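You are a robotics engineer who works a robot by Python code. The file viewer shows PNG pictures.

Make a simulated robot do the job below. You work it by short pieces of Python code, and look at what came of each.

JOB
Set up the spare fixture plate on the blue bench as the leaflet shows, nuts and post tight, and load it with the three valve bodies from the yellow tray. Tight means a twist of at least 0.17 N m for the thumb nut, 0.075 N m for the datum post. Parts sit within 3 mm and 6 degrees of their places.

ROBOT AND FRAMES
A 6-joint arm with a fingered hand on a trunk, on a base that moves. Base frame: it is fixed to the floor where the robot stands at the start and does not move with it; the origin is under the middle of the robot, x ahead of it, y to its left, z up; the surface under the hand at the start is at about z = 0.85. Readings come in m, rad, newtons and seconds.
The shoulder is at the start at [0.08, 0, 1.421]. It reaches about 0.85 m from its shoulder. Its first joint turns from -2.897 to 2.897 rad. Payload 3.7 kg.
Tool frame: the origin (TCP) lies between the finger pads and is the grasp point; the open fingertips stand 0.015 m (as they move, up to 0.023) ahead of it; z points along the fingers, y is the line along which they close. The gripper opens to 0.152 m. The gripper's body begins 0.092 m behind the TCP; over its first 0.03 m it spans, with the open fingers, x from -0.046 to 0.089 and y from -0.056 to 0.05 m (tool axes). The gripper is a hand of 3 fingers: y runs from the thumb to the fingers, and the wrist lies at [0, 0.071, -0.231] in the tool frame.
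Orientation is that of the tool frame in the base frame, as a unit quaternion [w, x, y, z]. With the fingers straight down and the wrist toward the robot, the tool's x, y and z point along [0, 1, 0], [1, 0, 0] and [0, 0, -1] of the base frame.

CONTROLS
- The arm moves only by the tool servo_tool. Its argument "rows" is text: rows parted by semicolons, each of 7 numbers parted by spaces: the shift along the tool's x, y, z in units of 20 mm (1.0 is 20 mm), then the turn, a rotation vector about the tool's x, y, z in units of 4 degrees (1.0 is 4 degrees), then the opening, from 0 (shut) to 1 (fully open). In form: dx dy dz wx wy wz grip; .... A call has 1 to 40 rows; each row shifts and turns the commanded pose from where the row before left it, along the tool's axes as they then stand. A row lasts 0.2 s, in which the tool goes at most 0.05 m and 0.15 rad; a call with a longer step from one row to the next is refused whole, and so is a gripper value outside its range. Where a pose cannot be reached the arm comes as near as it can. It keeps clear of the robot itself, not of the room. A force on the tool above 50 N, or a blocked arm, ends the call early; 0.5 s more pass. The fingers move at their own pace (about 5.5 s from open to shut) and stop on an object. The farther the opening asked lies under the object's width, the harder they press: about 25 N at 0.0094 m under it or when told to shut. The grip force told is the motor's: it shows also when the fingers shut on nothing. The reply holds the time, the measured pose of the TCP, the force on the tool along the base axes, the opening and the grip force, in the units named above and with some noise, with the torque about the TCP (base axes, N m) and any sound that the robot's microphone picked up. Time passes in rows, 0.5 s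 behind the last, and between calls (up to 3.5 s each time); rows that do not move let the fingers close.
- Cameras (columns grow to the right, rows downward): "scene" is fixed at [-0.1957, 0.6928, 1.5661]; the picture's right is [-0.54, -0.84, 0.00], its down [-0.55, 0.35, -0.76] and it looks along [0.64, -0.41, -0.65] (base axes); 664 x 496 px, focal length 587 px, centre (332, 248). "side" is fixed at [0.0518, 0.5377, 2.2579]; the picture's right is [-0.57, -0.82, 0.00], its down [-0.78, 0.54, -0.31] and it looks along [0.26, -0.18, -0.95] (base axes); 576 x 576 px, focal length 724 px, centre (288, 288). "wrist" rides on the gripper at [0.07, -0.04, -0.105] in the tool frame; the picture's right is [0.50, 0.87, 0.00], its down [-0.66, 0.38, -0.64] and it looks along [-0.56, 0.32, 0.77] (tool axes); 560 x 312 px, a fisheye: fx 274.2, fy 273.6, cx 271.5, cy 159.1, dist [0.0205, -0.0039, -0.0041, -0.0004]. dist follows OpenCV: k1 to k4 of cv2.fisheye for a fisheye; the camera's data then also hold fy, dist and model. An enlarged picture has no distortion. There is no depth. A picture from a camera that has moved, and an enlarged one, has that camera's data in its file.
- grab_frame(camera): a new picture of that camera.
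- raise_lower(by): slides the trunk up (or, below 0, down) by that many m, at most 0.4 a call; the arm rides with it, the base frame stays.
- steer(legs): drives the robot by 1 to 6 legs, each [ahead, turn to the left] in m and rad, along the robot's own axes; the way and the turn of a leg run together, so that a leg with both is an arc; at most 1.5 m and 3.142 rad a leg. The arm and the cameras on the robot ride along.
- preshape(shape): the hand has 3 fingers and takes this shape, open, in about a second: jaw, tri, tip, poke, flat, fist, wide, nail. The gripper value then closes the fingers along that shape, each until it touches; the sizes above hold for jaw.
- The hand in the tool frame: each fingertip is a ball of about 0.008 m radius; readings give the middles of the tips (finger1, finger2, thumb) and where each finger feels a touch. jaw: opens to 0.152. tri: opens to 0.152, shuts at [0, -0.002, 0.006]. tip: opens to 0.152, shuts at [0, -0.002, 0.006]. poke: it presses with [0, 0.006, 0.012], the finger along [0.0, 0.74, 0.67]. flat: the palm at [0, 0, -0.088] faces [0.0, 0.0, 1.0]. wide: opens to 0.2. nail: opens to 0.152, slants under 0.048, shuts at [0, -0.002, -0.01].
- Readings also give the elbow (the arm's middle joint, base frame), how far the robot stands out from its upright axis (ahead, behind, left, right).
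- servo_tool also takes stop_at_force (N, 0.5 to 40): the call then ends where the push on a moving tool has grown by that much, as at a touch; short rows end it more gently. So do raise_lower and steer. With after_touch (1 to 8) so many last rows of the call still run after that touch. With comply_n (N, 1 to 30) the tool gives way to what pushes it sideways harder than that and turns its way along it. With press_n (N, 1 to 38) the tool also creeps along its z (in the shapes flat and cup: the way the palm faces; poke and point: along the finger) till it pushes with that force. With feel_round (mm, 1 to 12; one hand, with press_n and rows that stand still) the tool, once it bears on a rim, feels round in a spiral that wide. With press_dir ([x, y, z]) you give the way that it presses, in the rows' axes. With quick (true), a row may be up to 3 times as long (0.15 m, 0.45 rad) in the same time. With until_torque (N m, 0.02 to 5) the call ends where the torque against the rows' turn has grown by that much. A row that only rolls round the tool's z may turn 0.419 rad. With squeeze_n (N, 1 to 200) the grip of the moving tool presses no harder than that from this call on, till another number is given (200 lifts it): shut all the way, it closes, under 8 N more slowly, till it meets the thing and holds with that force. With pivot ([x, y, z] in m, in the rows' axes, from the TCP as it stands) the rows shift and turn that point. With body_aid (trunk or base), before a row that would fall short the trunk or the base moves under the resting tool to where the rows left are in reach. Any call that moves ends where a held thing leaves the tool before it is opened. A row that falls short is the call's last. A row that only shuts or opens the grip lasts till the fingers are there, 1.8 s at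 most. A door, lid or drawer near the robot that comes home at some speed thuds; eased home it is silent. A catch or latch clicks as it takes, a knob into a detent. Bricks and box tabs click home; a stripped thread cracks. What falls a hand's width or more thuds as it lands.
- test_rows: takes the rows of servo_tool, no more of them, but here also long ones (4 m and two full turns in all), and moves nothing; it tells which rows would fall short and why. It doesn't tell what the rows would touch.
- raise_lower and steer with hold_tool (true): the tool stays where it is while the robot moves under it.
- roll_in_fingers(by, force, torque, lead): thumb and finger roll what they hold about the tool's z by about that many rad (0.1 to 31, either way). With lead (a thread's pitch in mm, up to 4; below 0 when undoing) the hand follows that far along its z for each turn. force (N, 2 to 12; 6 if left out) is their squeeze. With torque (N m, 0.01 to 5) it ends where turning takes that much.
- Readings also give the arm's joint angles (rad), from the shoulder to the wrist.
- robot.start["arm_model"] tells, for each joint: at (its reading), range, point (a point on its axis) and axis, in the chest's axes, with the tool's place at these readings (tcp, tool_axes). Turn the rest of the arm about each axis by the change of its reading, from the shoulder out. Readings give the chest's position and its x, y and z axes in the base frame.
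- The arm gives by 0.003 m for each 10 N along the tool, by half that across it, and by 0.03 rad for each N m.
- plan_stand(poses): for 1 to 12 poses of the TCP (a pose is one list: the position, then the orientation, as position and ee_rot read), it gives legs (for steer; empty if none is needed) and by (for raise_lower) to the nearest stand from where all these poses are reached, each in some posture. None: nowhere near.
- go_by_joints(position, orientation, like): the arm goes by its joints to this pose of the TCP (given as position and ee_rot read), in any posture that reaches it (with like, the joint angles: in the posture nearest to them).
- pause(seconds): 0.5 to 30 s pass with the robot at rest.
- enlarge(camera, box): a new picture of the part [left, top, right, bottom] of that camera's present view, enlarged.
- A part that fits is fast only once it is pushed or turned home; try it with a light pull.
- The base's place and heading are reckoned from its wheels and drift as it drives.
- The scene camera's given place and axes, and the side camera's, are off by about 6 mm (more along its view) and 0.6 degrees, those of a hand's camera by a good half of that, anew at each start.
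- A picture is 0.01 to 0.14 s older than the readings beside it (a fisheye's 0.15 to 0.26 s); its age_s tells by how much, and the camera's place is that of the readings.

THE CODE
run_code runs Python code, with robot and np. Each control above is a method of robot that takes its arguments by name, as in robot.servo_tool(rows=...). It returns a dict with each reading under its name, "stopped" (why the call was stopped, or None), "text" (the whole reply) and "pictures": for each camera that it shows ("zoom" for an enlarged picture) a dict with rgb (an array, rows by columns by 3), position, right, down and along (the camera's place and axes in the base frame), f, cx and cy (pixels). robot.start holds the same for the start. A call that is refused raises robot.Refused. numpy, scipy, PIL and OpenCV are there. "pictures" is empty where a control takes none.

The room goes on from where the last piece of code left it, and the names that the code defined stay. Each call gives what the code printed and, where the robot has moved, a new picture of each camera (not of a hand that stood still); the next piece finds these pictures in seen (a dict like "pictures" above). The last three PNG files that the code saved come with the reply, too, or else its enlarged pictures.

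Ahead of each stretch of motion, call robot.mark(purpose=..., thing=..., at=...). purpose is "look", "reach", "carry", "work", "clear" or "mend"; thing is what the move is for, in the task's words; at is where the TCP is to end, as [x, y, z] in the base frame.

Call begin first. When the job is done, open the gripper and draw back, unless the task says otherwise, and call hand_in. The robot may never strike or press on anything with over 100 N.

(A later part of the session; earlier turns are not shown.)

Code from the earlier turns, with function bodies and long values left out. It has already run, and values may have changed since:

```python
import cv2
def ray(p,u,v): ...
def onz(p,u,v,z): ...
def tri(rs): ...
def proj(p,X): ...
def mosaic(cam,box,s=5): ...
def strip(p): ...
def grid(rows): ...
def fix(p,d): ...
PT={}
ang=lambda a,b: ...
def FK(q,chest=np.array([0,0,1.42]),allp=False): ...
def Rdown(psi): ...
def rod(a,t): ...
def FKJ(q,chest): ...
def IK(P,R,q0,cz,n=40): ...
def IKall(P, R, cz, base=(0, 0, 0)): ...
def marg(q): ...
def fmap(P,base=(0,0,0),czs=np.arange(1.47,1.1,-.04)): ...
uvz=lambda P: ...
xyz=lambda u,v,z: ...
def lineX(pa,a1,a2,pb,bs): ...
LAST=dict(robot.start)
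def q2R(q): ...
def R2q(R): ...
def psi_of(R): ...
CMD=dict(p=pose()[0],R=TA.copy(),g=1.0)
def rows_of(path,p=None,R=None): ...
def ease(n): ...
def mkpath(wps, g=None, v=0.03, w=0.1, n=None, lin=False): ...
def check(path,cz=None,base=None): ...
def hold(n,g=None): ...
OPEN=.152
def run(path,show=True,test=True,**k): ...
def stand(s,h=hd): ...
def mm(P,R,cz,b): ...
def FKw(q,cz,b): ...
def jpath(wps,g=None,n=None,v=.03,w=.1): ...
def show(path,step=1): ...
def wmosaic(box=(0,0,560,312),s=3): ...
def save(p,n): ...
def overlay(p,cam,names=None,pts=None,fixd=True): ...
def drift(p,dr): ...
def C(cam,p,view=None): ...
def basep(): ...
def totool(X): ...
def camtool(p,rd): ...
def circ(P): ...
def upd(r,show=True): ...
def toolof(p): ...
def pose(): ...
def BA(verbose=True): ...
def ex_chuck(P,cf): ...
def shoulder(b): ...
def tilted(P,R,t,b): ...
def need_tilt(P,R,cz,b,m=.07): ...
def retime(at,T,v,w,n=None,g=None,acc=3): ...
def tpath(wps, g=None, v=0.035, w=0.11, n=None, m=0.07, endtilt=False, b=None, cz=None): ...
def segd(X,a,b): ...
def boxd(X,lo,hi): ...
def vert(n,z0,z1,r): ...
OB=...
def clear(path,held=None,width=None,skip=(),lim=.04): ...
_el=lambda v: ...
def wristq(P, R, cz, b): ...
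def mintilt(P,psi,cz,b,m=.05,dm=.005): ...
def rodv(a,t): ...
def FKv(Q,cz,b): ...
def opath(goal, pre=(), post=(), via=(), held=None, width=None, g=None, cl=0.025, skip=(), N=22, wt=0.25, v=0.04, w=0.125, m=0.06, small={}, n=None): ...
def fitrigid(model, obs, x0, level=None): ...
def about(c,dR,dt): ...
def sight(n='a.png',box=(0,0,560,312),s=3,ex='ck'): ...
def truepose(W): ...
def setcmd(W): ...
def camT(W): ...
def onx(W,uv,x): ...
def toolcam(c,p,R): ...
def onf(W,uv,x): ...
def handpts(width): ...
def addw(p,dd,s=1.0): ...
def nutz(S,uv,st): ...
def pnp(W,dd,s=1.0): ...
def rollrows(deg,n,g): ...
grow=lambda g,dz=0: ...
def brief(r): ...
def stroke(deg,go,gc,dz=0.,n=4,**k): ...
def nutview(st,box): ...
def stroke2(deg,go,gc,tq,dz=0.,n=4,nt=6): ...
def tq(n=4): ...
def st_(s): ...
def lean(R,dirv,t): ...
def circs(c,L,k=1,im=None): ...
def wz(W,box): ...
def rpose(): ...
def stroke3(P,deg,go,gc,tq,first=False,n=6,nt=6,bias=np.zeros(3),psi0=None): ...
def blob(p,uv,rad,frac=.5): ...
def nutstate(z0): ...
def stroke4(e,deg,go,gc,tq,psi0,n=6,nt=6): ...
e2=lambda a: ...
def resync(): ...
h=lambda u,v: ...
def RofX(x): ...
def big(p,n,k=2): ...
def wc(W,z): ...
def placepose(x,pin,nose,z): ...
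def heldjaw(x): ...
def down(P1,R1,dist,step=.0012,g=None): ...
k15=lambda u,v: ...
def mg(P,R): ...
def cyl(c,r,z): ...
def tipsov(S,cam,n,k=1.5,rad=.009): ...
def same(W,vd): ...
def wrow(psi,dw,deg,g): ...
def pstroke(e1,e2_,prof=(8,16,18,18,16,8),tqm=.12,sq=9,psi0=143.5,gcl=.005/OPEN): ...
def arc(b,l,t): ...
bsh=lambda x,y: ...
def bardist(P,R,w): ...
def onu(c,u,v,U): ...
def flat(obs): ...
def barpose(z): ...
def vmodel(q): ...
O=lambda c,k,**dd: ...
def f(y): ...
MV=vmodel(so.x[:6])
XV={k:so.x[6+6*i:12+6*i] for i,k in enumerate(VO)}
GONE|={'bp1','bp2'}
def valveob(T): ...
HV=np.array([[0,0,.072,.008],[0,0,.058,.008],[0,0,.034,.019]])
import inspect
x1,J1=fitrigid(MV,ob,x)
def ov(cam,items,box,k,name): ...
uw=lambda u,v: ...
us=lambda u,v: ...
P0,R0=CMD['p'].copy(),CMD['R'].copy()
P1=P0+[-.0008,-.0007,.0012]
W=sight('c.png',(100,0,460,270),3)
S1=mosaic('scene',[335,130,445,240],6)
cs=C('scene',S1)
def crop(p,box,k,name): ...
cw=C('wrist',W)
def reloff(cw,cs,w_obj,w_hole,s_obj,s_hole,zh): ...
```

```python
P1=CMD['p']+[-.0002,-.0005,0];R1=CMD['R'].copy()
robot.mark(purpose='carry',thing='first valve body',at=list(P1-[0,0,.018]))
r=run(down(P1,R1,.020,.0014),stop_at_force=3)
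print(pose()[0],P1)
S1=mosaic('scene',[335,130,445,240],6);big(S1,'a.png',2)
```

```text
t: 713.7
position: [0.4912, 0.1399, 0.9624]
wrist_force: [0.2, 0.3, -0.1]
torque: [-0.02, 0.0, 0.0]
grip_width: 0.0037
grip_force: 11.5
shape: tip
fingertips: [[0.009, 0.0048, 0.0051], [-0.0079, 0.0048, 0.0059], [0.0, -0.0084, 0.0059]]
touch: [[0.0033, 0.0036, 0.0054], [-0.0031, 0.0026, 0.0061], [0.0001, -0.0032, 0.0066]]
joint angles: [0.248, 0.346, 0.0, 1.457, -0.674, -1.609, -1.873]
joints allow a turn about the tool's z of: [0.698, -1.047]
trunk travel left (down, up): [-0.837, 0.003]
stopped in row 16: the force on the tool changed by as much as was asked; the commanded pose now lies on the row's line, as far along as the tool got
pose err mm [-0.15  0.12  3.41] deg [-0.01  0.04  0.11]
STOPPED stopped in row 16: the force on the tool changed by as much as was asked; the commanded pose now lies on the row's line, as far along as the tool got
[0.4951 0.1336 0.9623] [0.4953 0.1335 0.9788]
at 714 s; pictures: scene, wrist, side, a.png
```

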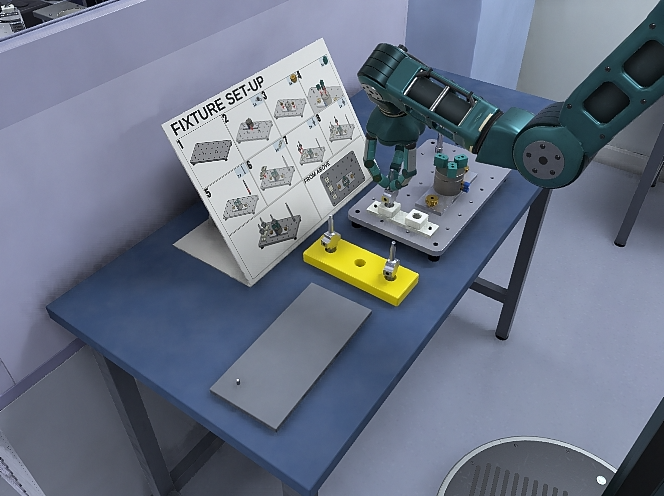

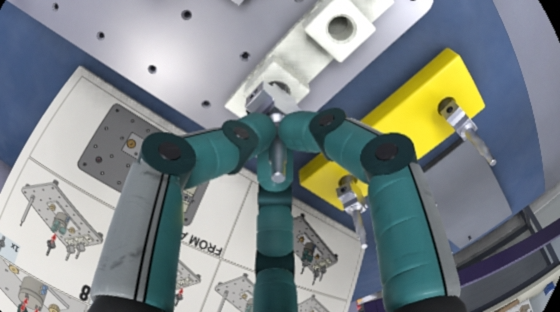

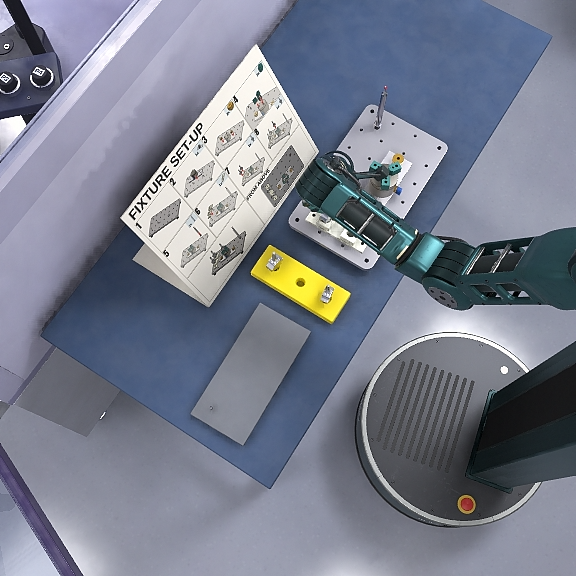

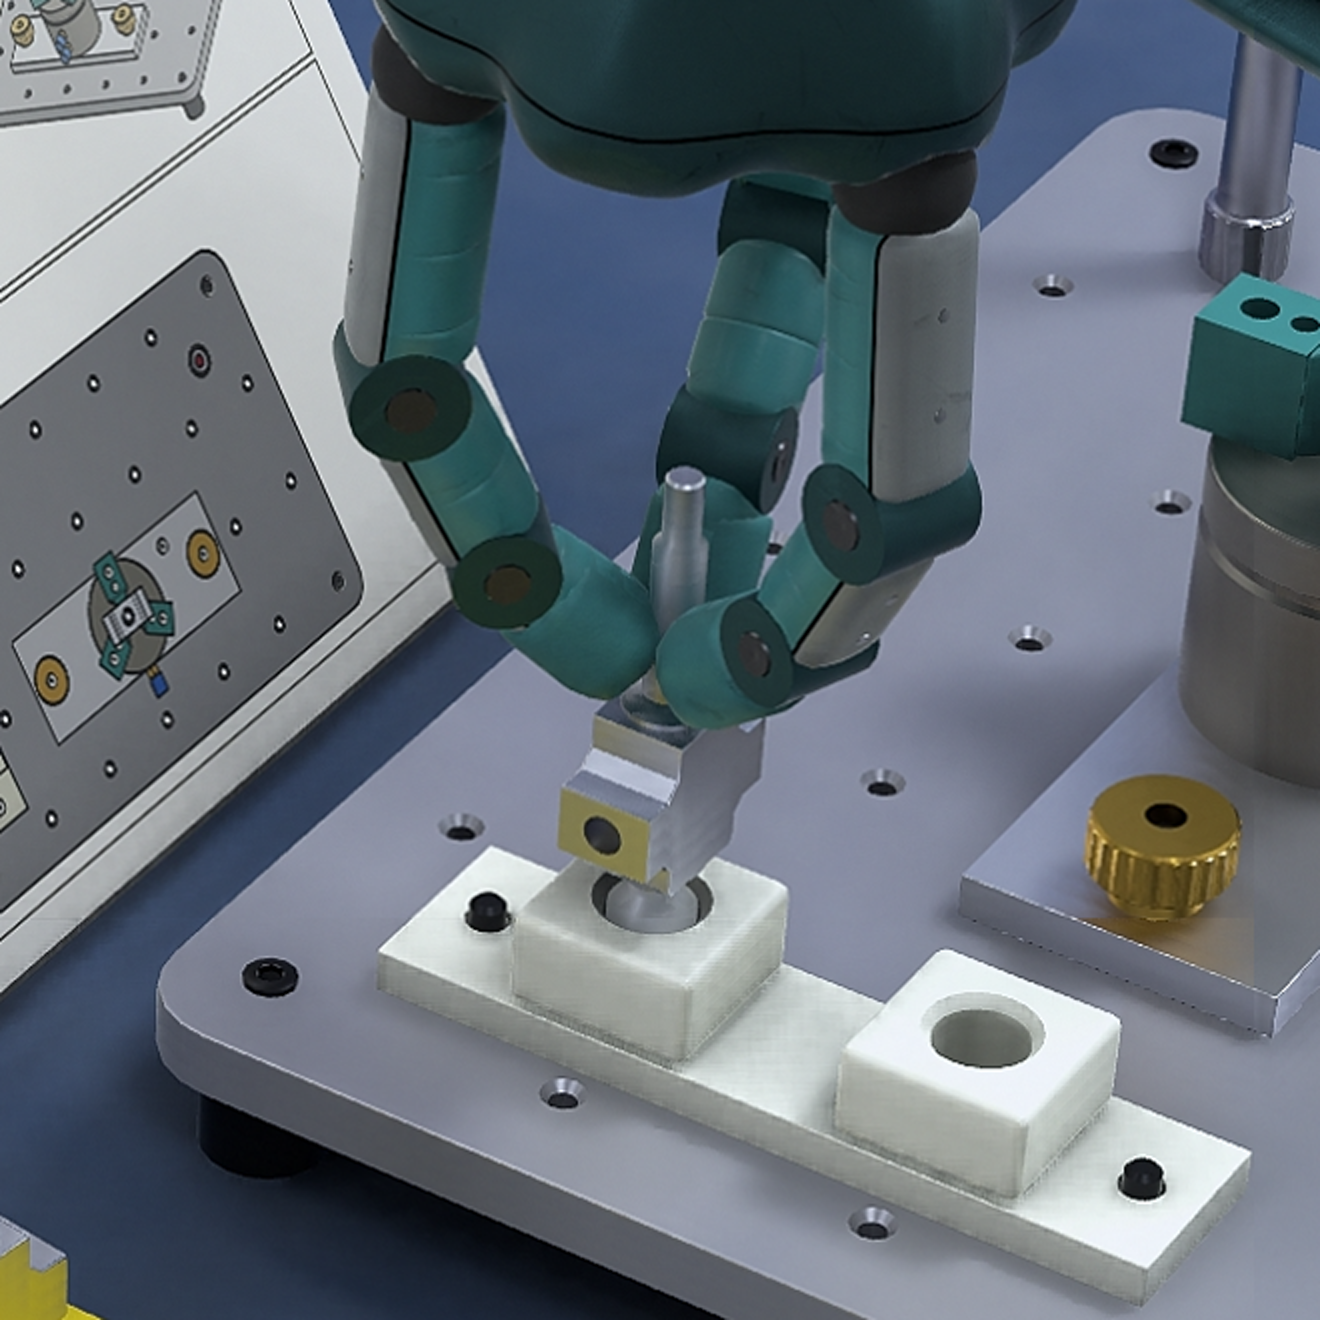

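```python
W=sight('c.png',(100,0,460,270),3)
cs=C('scene',S1)
ob=O(cs,2,tip=(685,477),op=(602,835),apm=(561,788),app=(650,821),bpm=(558,851),bpp=(646,884))
x2,J2=fitrigid(MV,ob,x1-[0,0,.015,0,0,0],level=.002);print(J2['tip'],J2['bot'])
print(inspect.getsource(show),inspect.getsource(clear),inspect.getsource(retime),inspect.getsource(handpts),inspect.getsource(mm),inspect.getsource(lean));print(OB.keys(),GONE,HV)
```

```text
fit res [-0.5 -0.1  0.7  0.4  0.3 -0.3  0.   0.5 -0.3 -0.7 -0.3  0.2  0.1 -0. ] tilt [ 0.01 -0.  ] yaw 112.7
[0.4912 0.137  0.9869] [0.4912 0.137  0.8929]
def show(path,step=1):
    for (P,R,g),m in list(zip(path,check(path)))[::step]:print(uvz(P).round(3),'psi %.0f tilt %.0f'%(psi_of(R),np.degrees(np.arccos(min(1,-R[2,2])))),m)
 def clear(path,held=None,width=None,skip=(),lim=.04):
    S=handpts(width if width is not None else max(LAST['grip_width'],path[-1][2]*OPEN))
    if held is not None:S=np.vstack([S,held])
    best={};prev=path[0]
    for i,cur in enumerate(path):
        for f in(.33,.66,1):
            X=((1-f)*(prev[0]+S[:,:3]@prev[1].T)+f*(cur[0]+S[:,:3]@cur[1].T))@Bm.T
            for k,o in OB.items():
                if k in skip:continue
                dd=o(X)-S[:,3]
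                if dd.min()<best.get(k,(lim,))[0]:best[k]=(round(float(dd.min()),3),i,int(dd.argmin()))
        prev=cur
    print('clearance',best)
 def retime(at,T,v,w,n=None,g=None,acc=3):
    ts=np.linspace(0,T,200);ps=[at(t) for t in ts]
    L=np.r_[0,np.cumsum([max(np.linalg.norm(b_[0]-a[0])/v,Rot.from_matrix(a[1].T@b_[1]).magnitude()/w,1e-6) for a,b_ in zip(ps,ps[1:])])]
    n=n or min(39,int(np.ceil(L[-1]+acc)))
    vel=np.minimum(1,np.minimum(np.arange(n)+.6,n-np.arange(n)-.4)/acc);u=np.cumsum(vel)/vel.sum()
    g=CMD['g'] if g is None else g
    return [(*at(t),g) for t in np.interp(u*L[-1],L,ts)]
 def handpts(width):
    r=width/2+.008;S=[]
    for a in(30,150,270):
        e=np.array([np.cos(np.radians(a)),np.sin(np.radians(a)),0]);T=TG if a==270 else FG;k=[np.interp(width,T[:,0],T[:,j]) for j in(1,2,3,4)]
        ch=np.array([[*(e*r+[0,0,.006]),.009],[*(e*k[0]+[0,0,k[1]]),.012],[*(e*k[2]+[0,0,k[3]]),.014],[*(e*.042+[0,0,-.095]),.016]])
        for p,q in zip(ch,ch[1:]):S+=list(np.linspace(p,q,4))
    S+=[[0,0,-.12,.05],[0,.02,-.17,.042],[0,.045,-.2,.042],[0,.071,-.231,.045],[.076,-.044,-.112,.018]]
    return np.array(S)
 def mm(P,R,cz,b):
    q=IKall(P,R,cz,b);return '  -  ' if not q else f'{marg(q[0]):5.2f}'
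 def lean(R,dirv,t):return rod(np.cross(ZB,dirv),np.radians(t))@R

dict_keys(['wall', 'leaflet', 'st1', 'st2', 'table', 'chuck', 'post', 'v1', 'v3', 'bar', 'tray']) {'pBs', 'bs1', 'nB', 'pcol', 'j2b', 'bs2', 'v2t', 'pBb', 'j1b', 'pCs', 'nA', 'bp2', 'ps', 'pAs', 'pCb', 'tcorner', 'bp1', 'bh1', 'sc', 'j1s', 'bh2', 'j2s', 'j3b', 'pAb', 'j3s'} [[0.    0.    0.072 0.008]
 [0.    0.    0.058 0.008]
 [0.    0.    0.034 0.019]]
at 714 s; pictures: c.png
```

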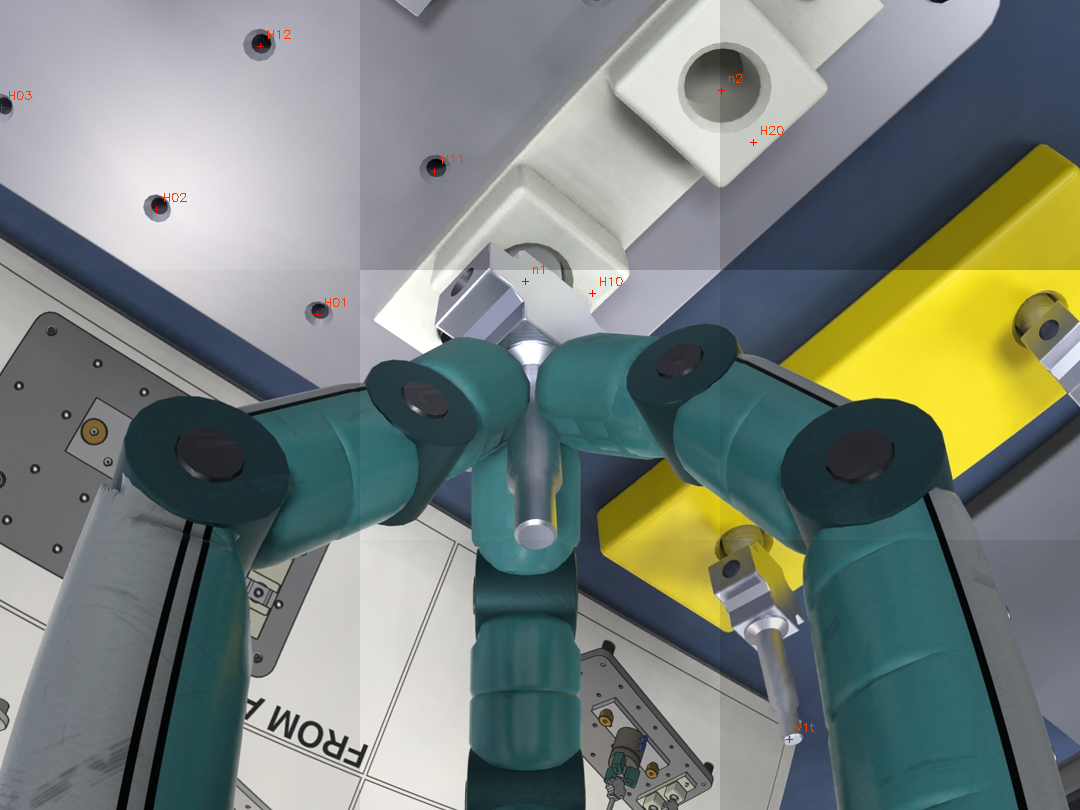

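```python
cw=pnp(W,dict(H12=(259,45),H02=(157,208),H11=(434,169),H01=(318,314),n2=(724,87),v1t=(793,739)),3)
x2,J2=fitrigid(MV,ob+O(cw,1,tip=(535,534),om=(461,282),amp=(491,269),amm=(436,324),bmp=(491,242),tmp=(523,318)),x2);print(J2['tip'],J2['bot'])
OB['w1']=valveob(J2['tip']);PT['w1t']=J2['tip'].copy()
p0,R0=CMD['p'].copy(),CMD['R'].copy();go=.026/OPEN
rel=[(p0+[0,0,z],R0,go) for z in(.0003,.001,.0025,.005)]
T3=XV['v3'][:3]
print('tip in tool',R0.T@(J2['tip']-p0))
for psi in(120,125,130,135,140,145):
    print(psi,[mm(np.r_[T3[:2],z],Rdown(psi),1.477,basep()) for z in(.93,.96,.975,1.0)],[mm(np.r_[PT['n2'][:2],z],Rdown(psi-7.75),1.477,basep()) for z in(.962,.99,1.02)])
```

```text
pnp max res 1.1 vd [-0.0001  0.0001  0.0007 -0.0006 -0.0011  0.0018] tool [0.4957 0.134  0.9619] psi 122.62 z [ 0.0049  0.0099 -0.9999]
fit res [-0.2  0.5  0.6  0.4  0.4 -0.5 -0.3  0.5 -0.2 -0.8 -0.7  0.2 -0.3  0.2
  2.2  0.4 -2.2 -1.2 -0.9  1.1 -0.1 -0.9  1.4  0.1] tilt [0.25 0.23] yaw 112.09
[0.4942 0.1344 0.984 ] [0.4939 0.1348 0.8901]
tip in tool [ 0.0008  0.0012 -0.0222]
120 [' 0.15', ' 0.07', ' 0.03', '-0.04'] [' 0.23', ' 0.16', ' 0.08']
125 [' 0.20', ' 0.12', ' 0.08', ' 0.01'] [' 0.28', ' 0.20', ' 0.12']
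130 [' 0.25', ' 0.17', ' 0.13', ' 0.06'] [' 0.33', ' 0.25', ' 0.17']
135 [' 0.30', ' 0.22', ' 0.18', ' 0.11'] [' 0.38', ' 0.30', ' 0.22']
140 [' 0.36', ' 0.27', ' 0.23', ' 0.16'] [' 0.43', ' 0.35', ' 0.26']
145 [' 0.41', ' 0.32', ' 0.28', ' 0.21'] [' 0.48', ' 0.39', ' 0.30']
at 714 s; pictures: none, as the robot has not moved
```

```python
Rg=Rdown(130);Pg=np.r_[T3[:2],.930]-Rg@[.0008,.0012,0]
sv=dict(CMD);CMD['p']=rel[-1][0]
pth=opath((Pg+[0,0,.043],Rg),pre=[(p0+[0,0,.025],R0),(p0+[0,0,.042],R0)],post=[(Pg+[0,0,.025],Rg),(Pg,Rg)],g=go,width=.026,v=.03,small={'w1':.012,'v3':.012})
CMD.update(sv);show(pth);clear(rel+pth,width=.026)
```

```text
[ 0.509 -0.064  0.972] psi 123 tilt 1 0.37
[ 0.509 -0.064  0.986] psi 123 tilt 1 0.33
[ 0.507 -0.06   1.007] psi 123 tilt 0 0.27
[ 0.494 -0.037  1.01 ] psi 125 tilt 0 0.23
[ 0.483 -0.015  1.001] psi 126 tilt 0 0.22
[0.47  0.006 0.992] psi 128 tilt 0 0.21
[0.456 0.027 0.984] psi 128 tilt 0 0.19
[0.44  0.048 0.978] psi 129 tilt 0 0.16
[0.425 0.069 0.973] psi 130 tilt 0 0.14
[0.425 0.069 0.95 ] psi 130 tilt 0 0.2
[0.425 0.069 0.935] psi 130 tilt 0 0.24
[0.425 0.069 0.93 ] psi 130 tilt 0 0.26
clearance {'w1': (0.003, 1, 24), 'v3': (0.004, 15, 24)}
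at 714 s; pictures: none, as the robot has not moved
```

```python
robot.mark(purpose='clear',thing='first valve body',at=list(rel[-1][0]))
r=run(rel,False)
print(r['grip_width'])
robot.mark(purpose='reach',thing='second valve body',at=list(Pg))
r=run(pth+[pth[-1]]*1)
W=sight('c.png',(100,0,460,270),3);S1=mosaic('scene',[340,190,450,300],6);big(S1,'a.png',2)
```

```text
pose err mm [-1.12 -1.07 -0.04] deg [-0.05 -0.13  0.23]
0.0259
t: 718.5
position: [0.3612, 0.2286, 0.9305]
wrist_force: [0.4, 0.7, -0.7]
torque: [-0.01, 0.02, -0.01]
grip_width: 0.0259
grip_force: 0.1
shape: tip
fingertips: [[0.0184, 0.0095, 0.0068], [-0.0194, 0.011, 0.0058], [0.0, -0.0204, 0.0055]]
joint angles: [-0.138, 0.122, 0.0, 1.653, -0.71, -1.758, -1.677]
joints allow a turn about the tool's z of: [0.349, -1.222]
trunk travel left (down, up): [-0.837, 0.003]
pose err mm [-3.39 -2.49  1.27] deg [-0.13  0.32  0.45]
at 718 s; pictures: scene, wrist, side, c.png, a.png
```

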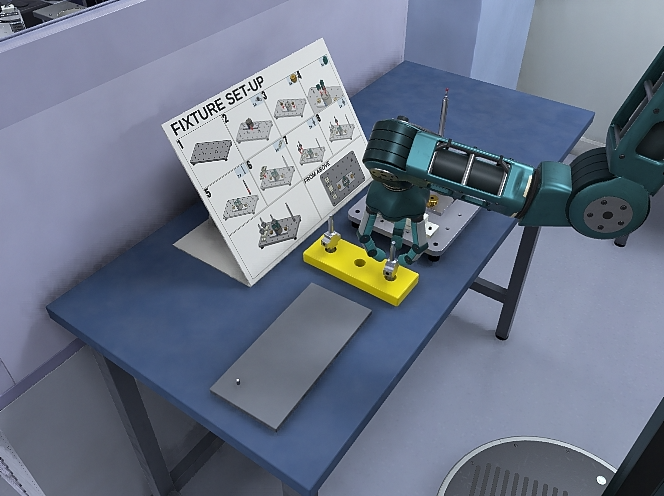

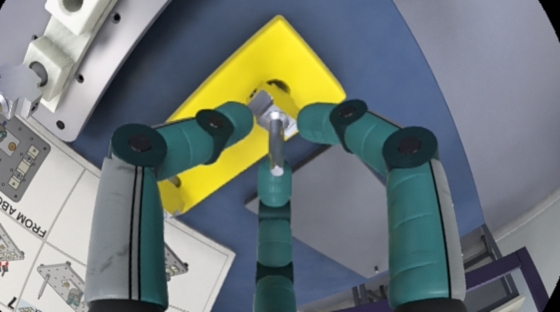

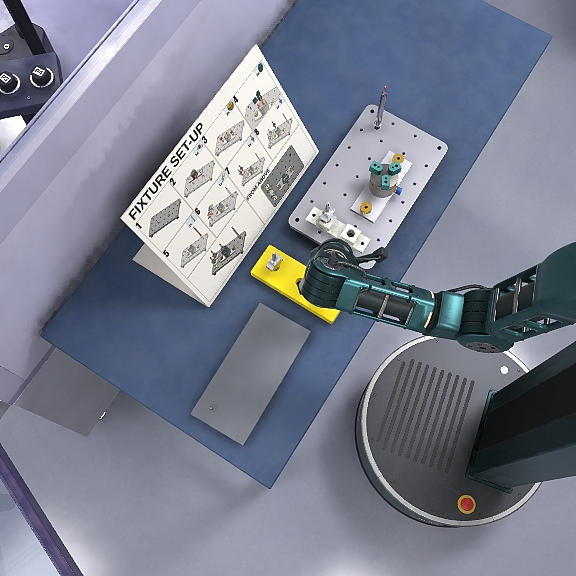

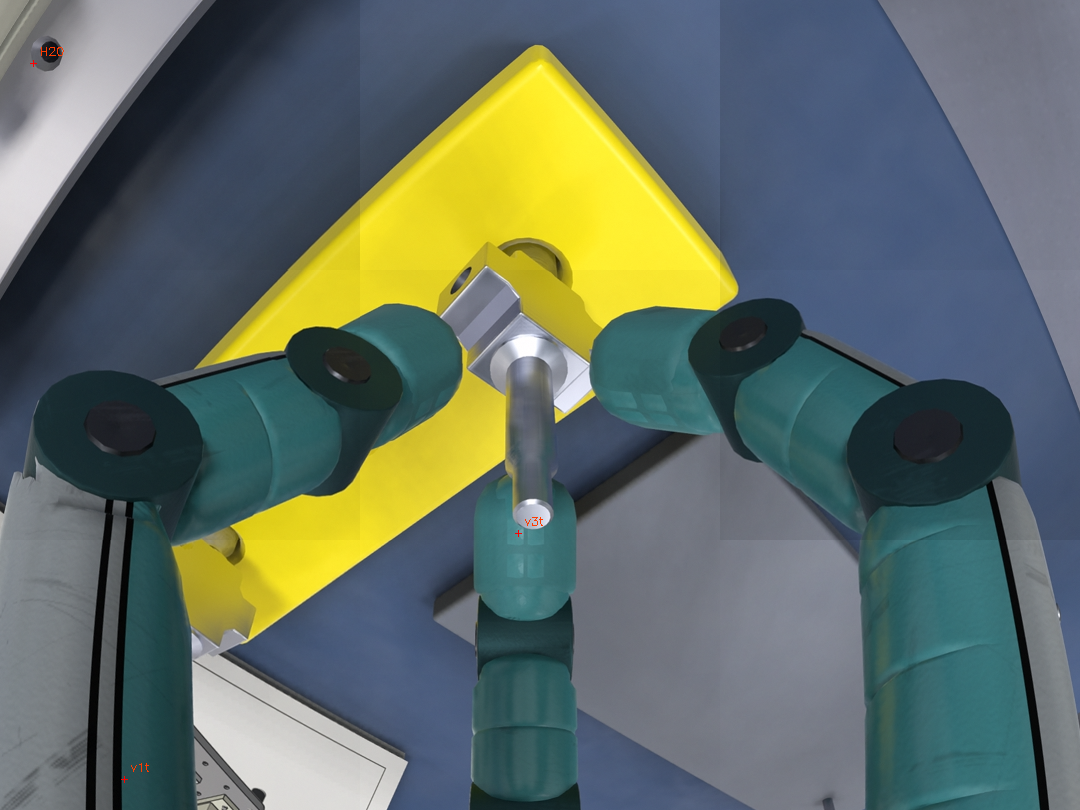

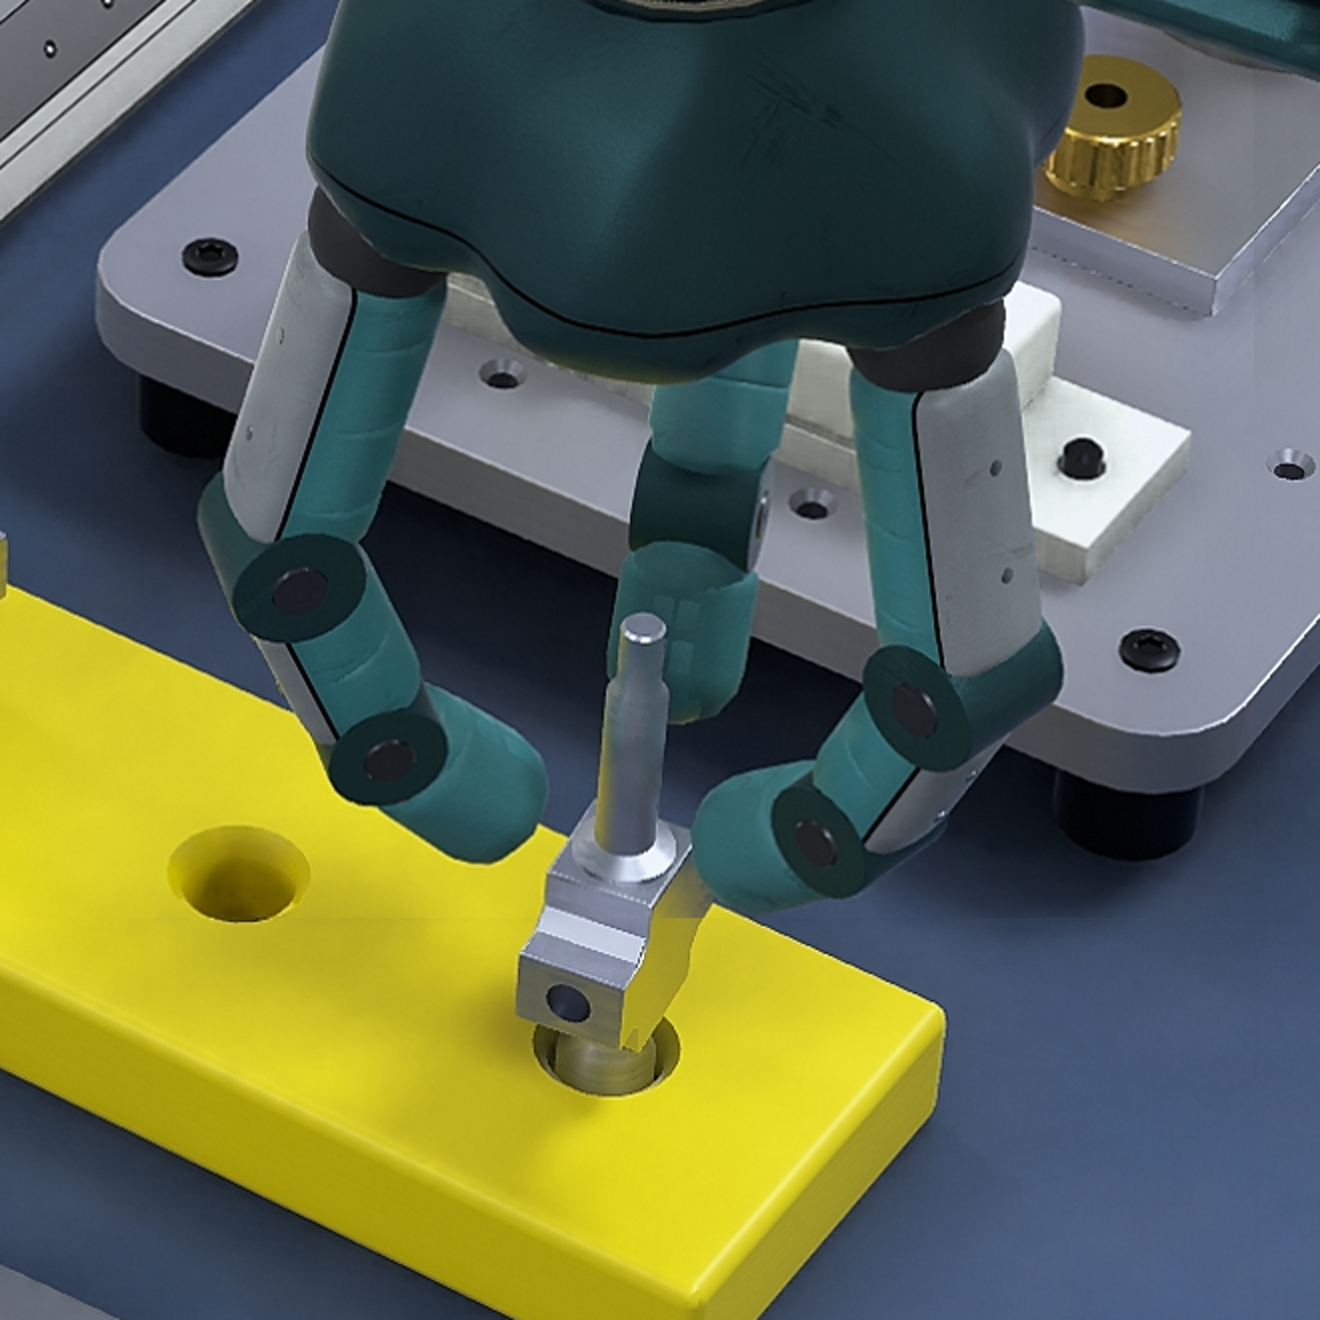

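```python
cs=C('scene',S1)
for n in MV: PT['k3'+n]=XV['v3'][:3]+RofX(XV['v3'])@MV[n]
print({n:(proj(cs,PT['k3'+n])*2).round() for n in('tip','op','apm','app','bpm','bpp')})
cw=pnp(W,dict(H20=(46,54),k3tip=(533,514),k3om=(461,280),k3amp=(487,267),k3bmp=(487,242),k3tmp=(521,312),k3tmm=(468,367),k3tpp=(580,358)),3)
print('tip in tool',CMD['R'].T@(PT['k3tip']-CMD['p']),'grip point in tool',CMD['R'].T@(PT['k3tip']-[0,0,.028]-CMD['p']),'ref',R0.T@(J2['tip']+RofX(x2)@[0,0,-.028]-p0))
S2=mosaic('side',[295,180,385,270],6);big(S2,'b.png',2)
```

```text
{'tip': array([641., 628.]), 'op': array([ 568., 1004.]), 'apm': array([518., 955.]), 'app': array([622., 991.]), 'bpm': array([ 514., 1017.]), 'bpp': array([ 617., 1052.])}
pnp max res 8.9 vd [-0.0015  0.0024 -0.0016 -0.0042 -0.0022  0.0023] tool [0.3656 0.223  0.9344] psi 130.27 z [-0.004   0.0016 -1.    ]
tip in tool [-0.0014  0.0019 -0.0155] grip point in tool [-0.0014  0.0018  0.0125] ref [0.0011 0.0012 0.0058]
at 718 s; pictures: b.png
```

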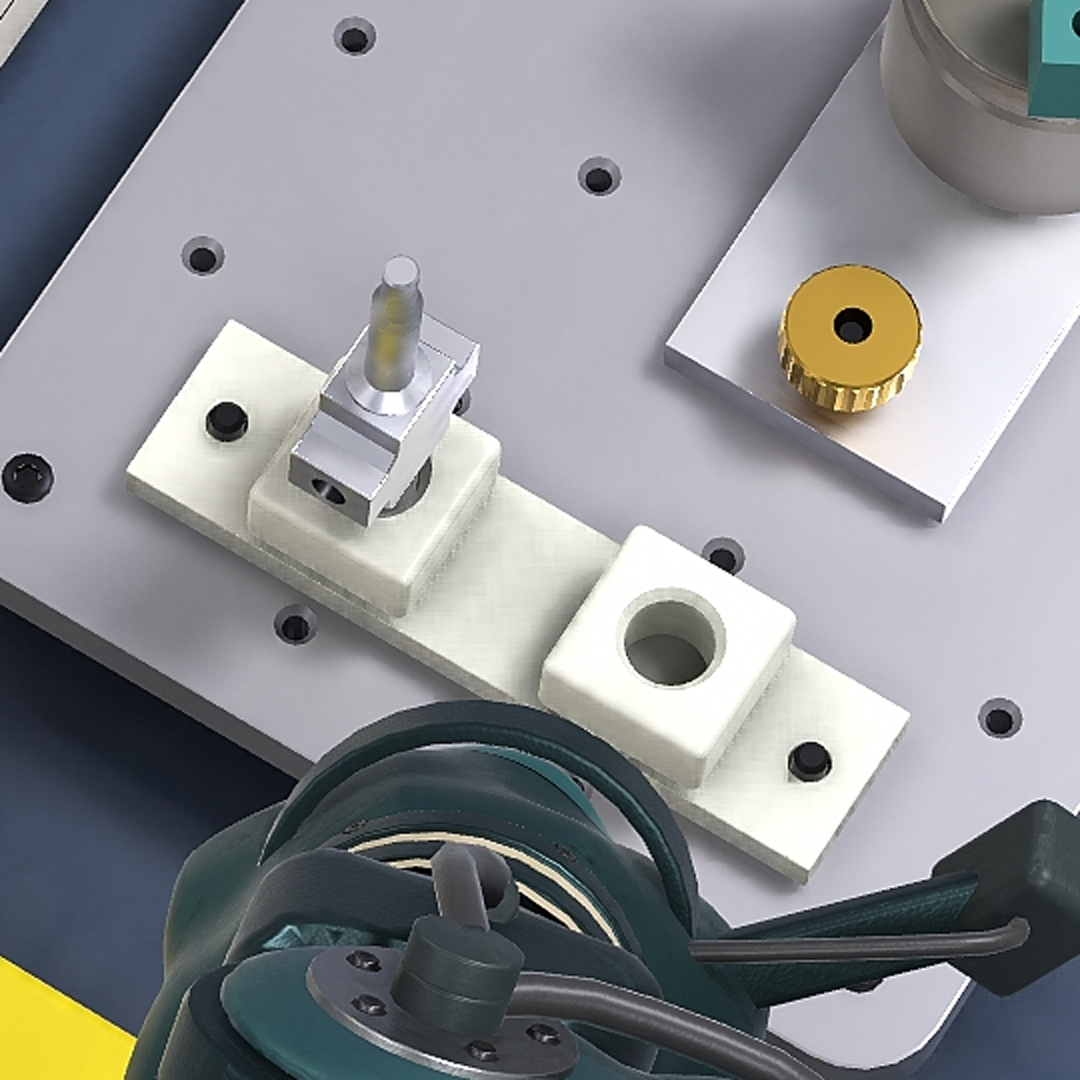

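```python
dd=dict(H20=(46,54),k3tip=(533,514),k3om=(461,280),k3amp=(487,267),k3bmp=(487,242),k3tmp=(521,312),k3tmm=(468,367),k3tpp=(580,358))
print({n:(proj(cw,PT[n])-uv).round(1) for n,uv in dd.items()})
W2=sight('c.png',(0,0,360,200),3)
crop(W,[420,220,620,540],4,'a.png')
```

```text
{'H20': array([-0.3, -0.9]), 'k3tip': array([-2.6, -0.4]), 'k3om': array([-0.3, -0.3]), 'k3amp': array([-2.1, -1.9]), 'k3bmp': array([-0.2, -1.9]), 'k3tmp': array([-1.8,  0.2]), 'k3tmm': array([-2.4,  0.4]), 'k3tpp': array([8.9, 6.6])}
at 718 s; pictures: c.png, a.png
```

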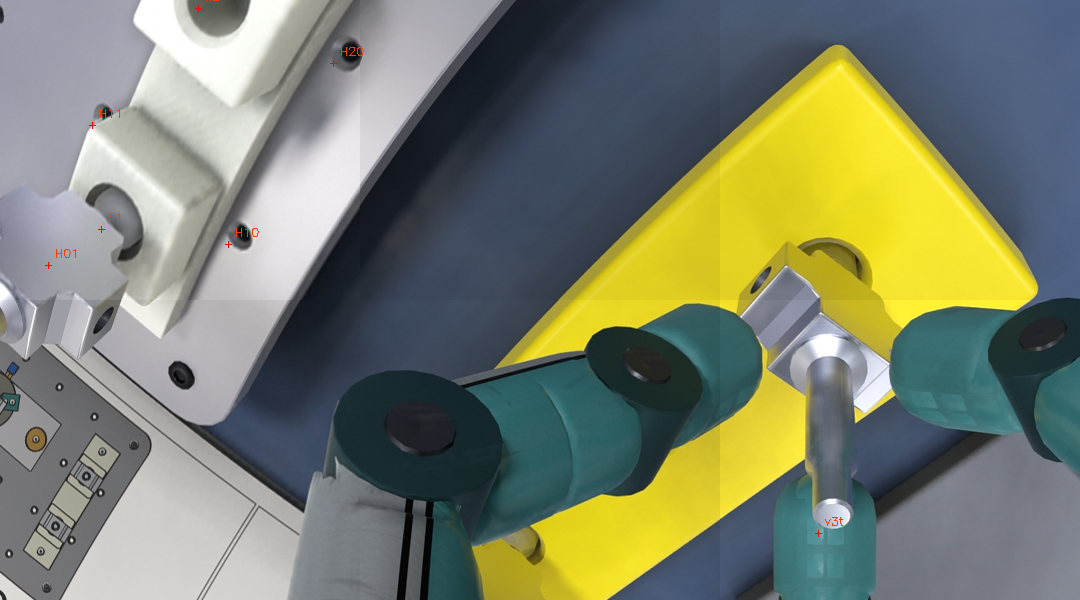

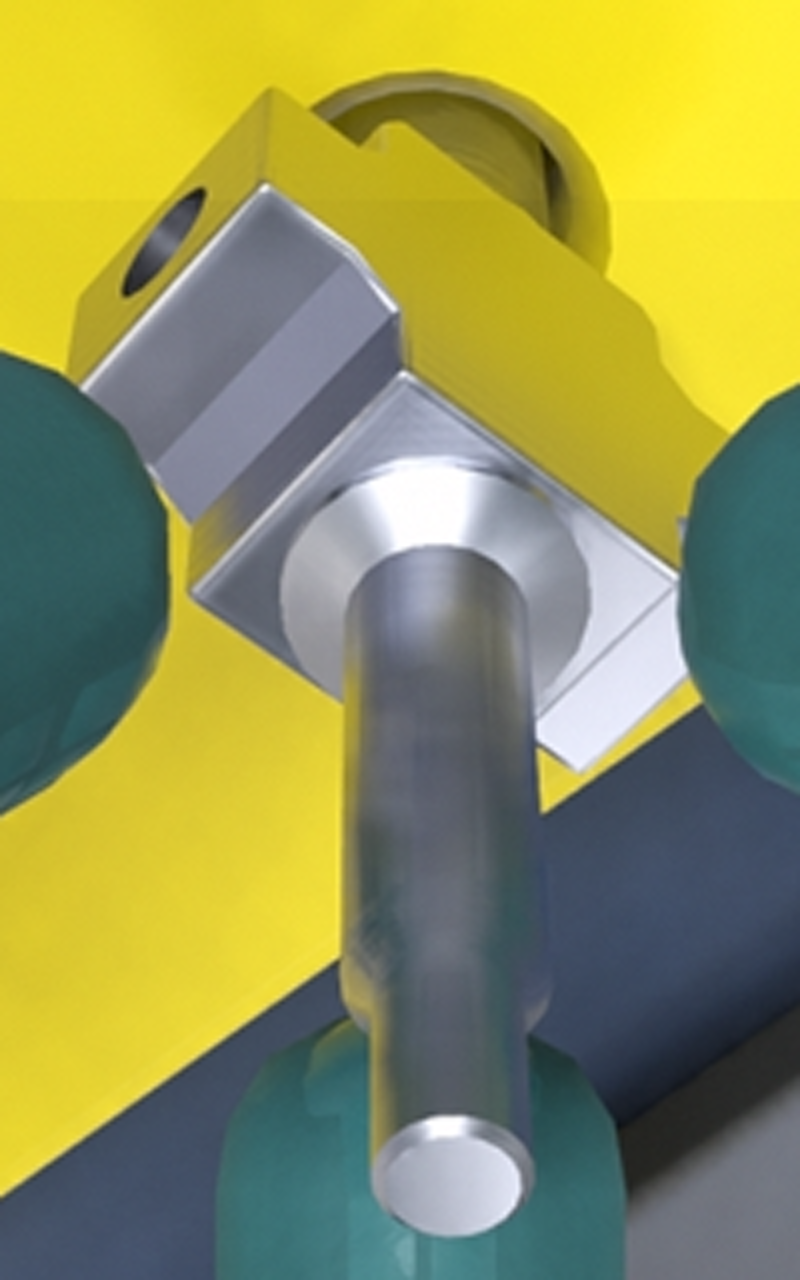

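```python
q=lambda u,v:(720+u/4,220+v/4)
dd=dict(H20=(346,54),H10=(240,236),k3tip=q(455,1185),k3om=q(164,242),k3amp=q(265,184),k3bmp=q(272,87),k3tmp=q(405,371),k3tmm=q(190,595),k3tpp=q(677,580),k3apm=q(582,773))
cw=pnp(W2,dd,3)
print({n:(proj(cw,PT[n])-uv).round(1) for n,uv in dd.items()})
print('tip in tool',CMD['R'].T@(PT['k3tip']-CMD['p']),'grip point in tool',CMD['R'].T@(PT['k3tip']-[0,0,.028]-CMD['p']),'ref',R0.T@(J2['tip']+RofX(x2)@[0,0,-.028]-p0))
```

```text
pnp max res 1.8 vd [-0.0015  0.0021 -0.0009 -0.0035 -0.004   0.002 ] tool [0.3659 0.2231 0.9336] psi 130.22 z [-0.0028  0.0004 -1.    ]
{'H20': array([-0.6, -0.6]), 'H10': array([-1. , -0.8]), 'k3tip': array([-1.8,  0.1]), 'k3om': array([1. , 0.3]), 'k3amp': array([0. , 0.2]), 'k3bmp': array([ 0.2, -0.7]), 'k3tmp': array([-0.5,  0.8]), 'k3tmm': array([-0.6,  0.3]), 'k3tpp': array([1.6, 1.2]), 'k3apm': array([0.1, 0.7])}
tip in tool [-0.0011  0.002  -0.0163] grip point in tool [-0.0012  0.002   0.0117] ref [0.0011 0.0012 0.0058]
at 718 s; pictures: none, as the robot has not moved
```

```python
im=cv2.resize(S1['rgb'],None,fx=2,fy=2,interpolation=cv2.INTER_CUBIC)
for t in LAST['fingertips']:
    X=CMD['p']+CMD['R']@np.array(t);u=proj(cs,X)*2;rr=.008*cs['f']*2/((X-cs['position'])@cs['along'])
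    cv2.circle(im,(int(u[0]),int(u[1])),int(rr),(255,0,0),1)
save(im[500:1100,300:950],'a.png')
```

```text
at 718 s; pictures: a.png
```

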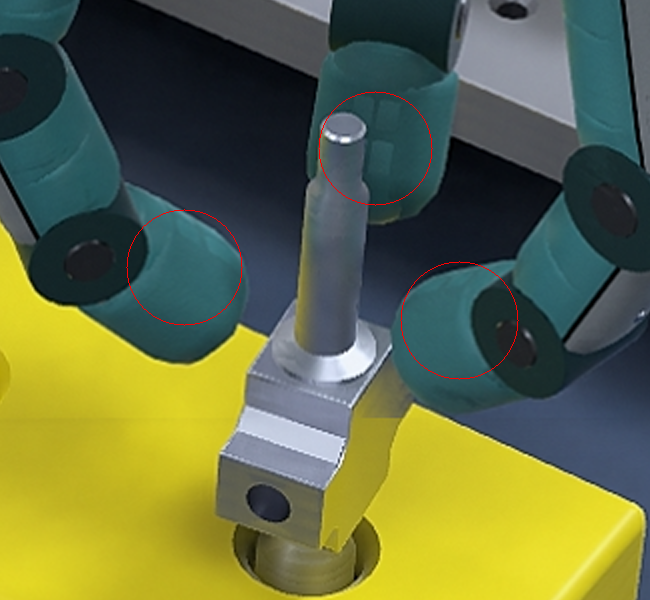

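```python
Rg=Rdown(130.2);Pc=PT['k3tip']-[0,0,.028]-Rg@[.0007,.0009,.0068];Pn=CMD['p'].copy()
print(Pc-Pn)
robot.mark(purpose='reach',thing='second valve body',at=list(Pc))
r=run([(Pn+.5*(Pc-Pn),Rg,go),(Pc,Rg,.02/OPEN)]+[(Pc,Rg,0.)]*5,squeeze_n=12)
W=sight('c.png',(0,0,360,200),3);S1=mosaic('scene',[340,190,450,300],6);big(S1,'a.png',2)
```

```text
[ 0.0007  0.002  -0.0049]
t: 721.0
position: [0.3625, 0.2301, 0.9249]
wrist_force: [-0.3, -0.5, 0.7]
mean force: [0.21, 0.1, 0.11]
torque: [0.02, 0.0, 0.03]
grip_width: 0.0062
grip_force: 11.6
shape: tip
fingertips: [[0.0098, 0.0057, 0.0049], [-0.0074, 0.004, 0.0059], [0.0001, -0.0092, 0.0053]]
touch: [[0.0037, 0.002, 0.005], [-0.003, 0.002, 0.0049], [-0.0001, -0.0043, 0.0045]]
joint angles: [-0.138, 0.127, 0.0, 1.627, -0.709, -1.742, -1.66]
joints allow a turn about the tool's z of: [0.349, -1.222]
trunk travel left (down, up): [-0.837, 0.003]
pose err mm [-0.88 -1.56 -4.17] deg [-0.07  0.2   0.24]
at 721 s; pictures: scene, wrist, side, c.png, a.png
```

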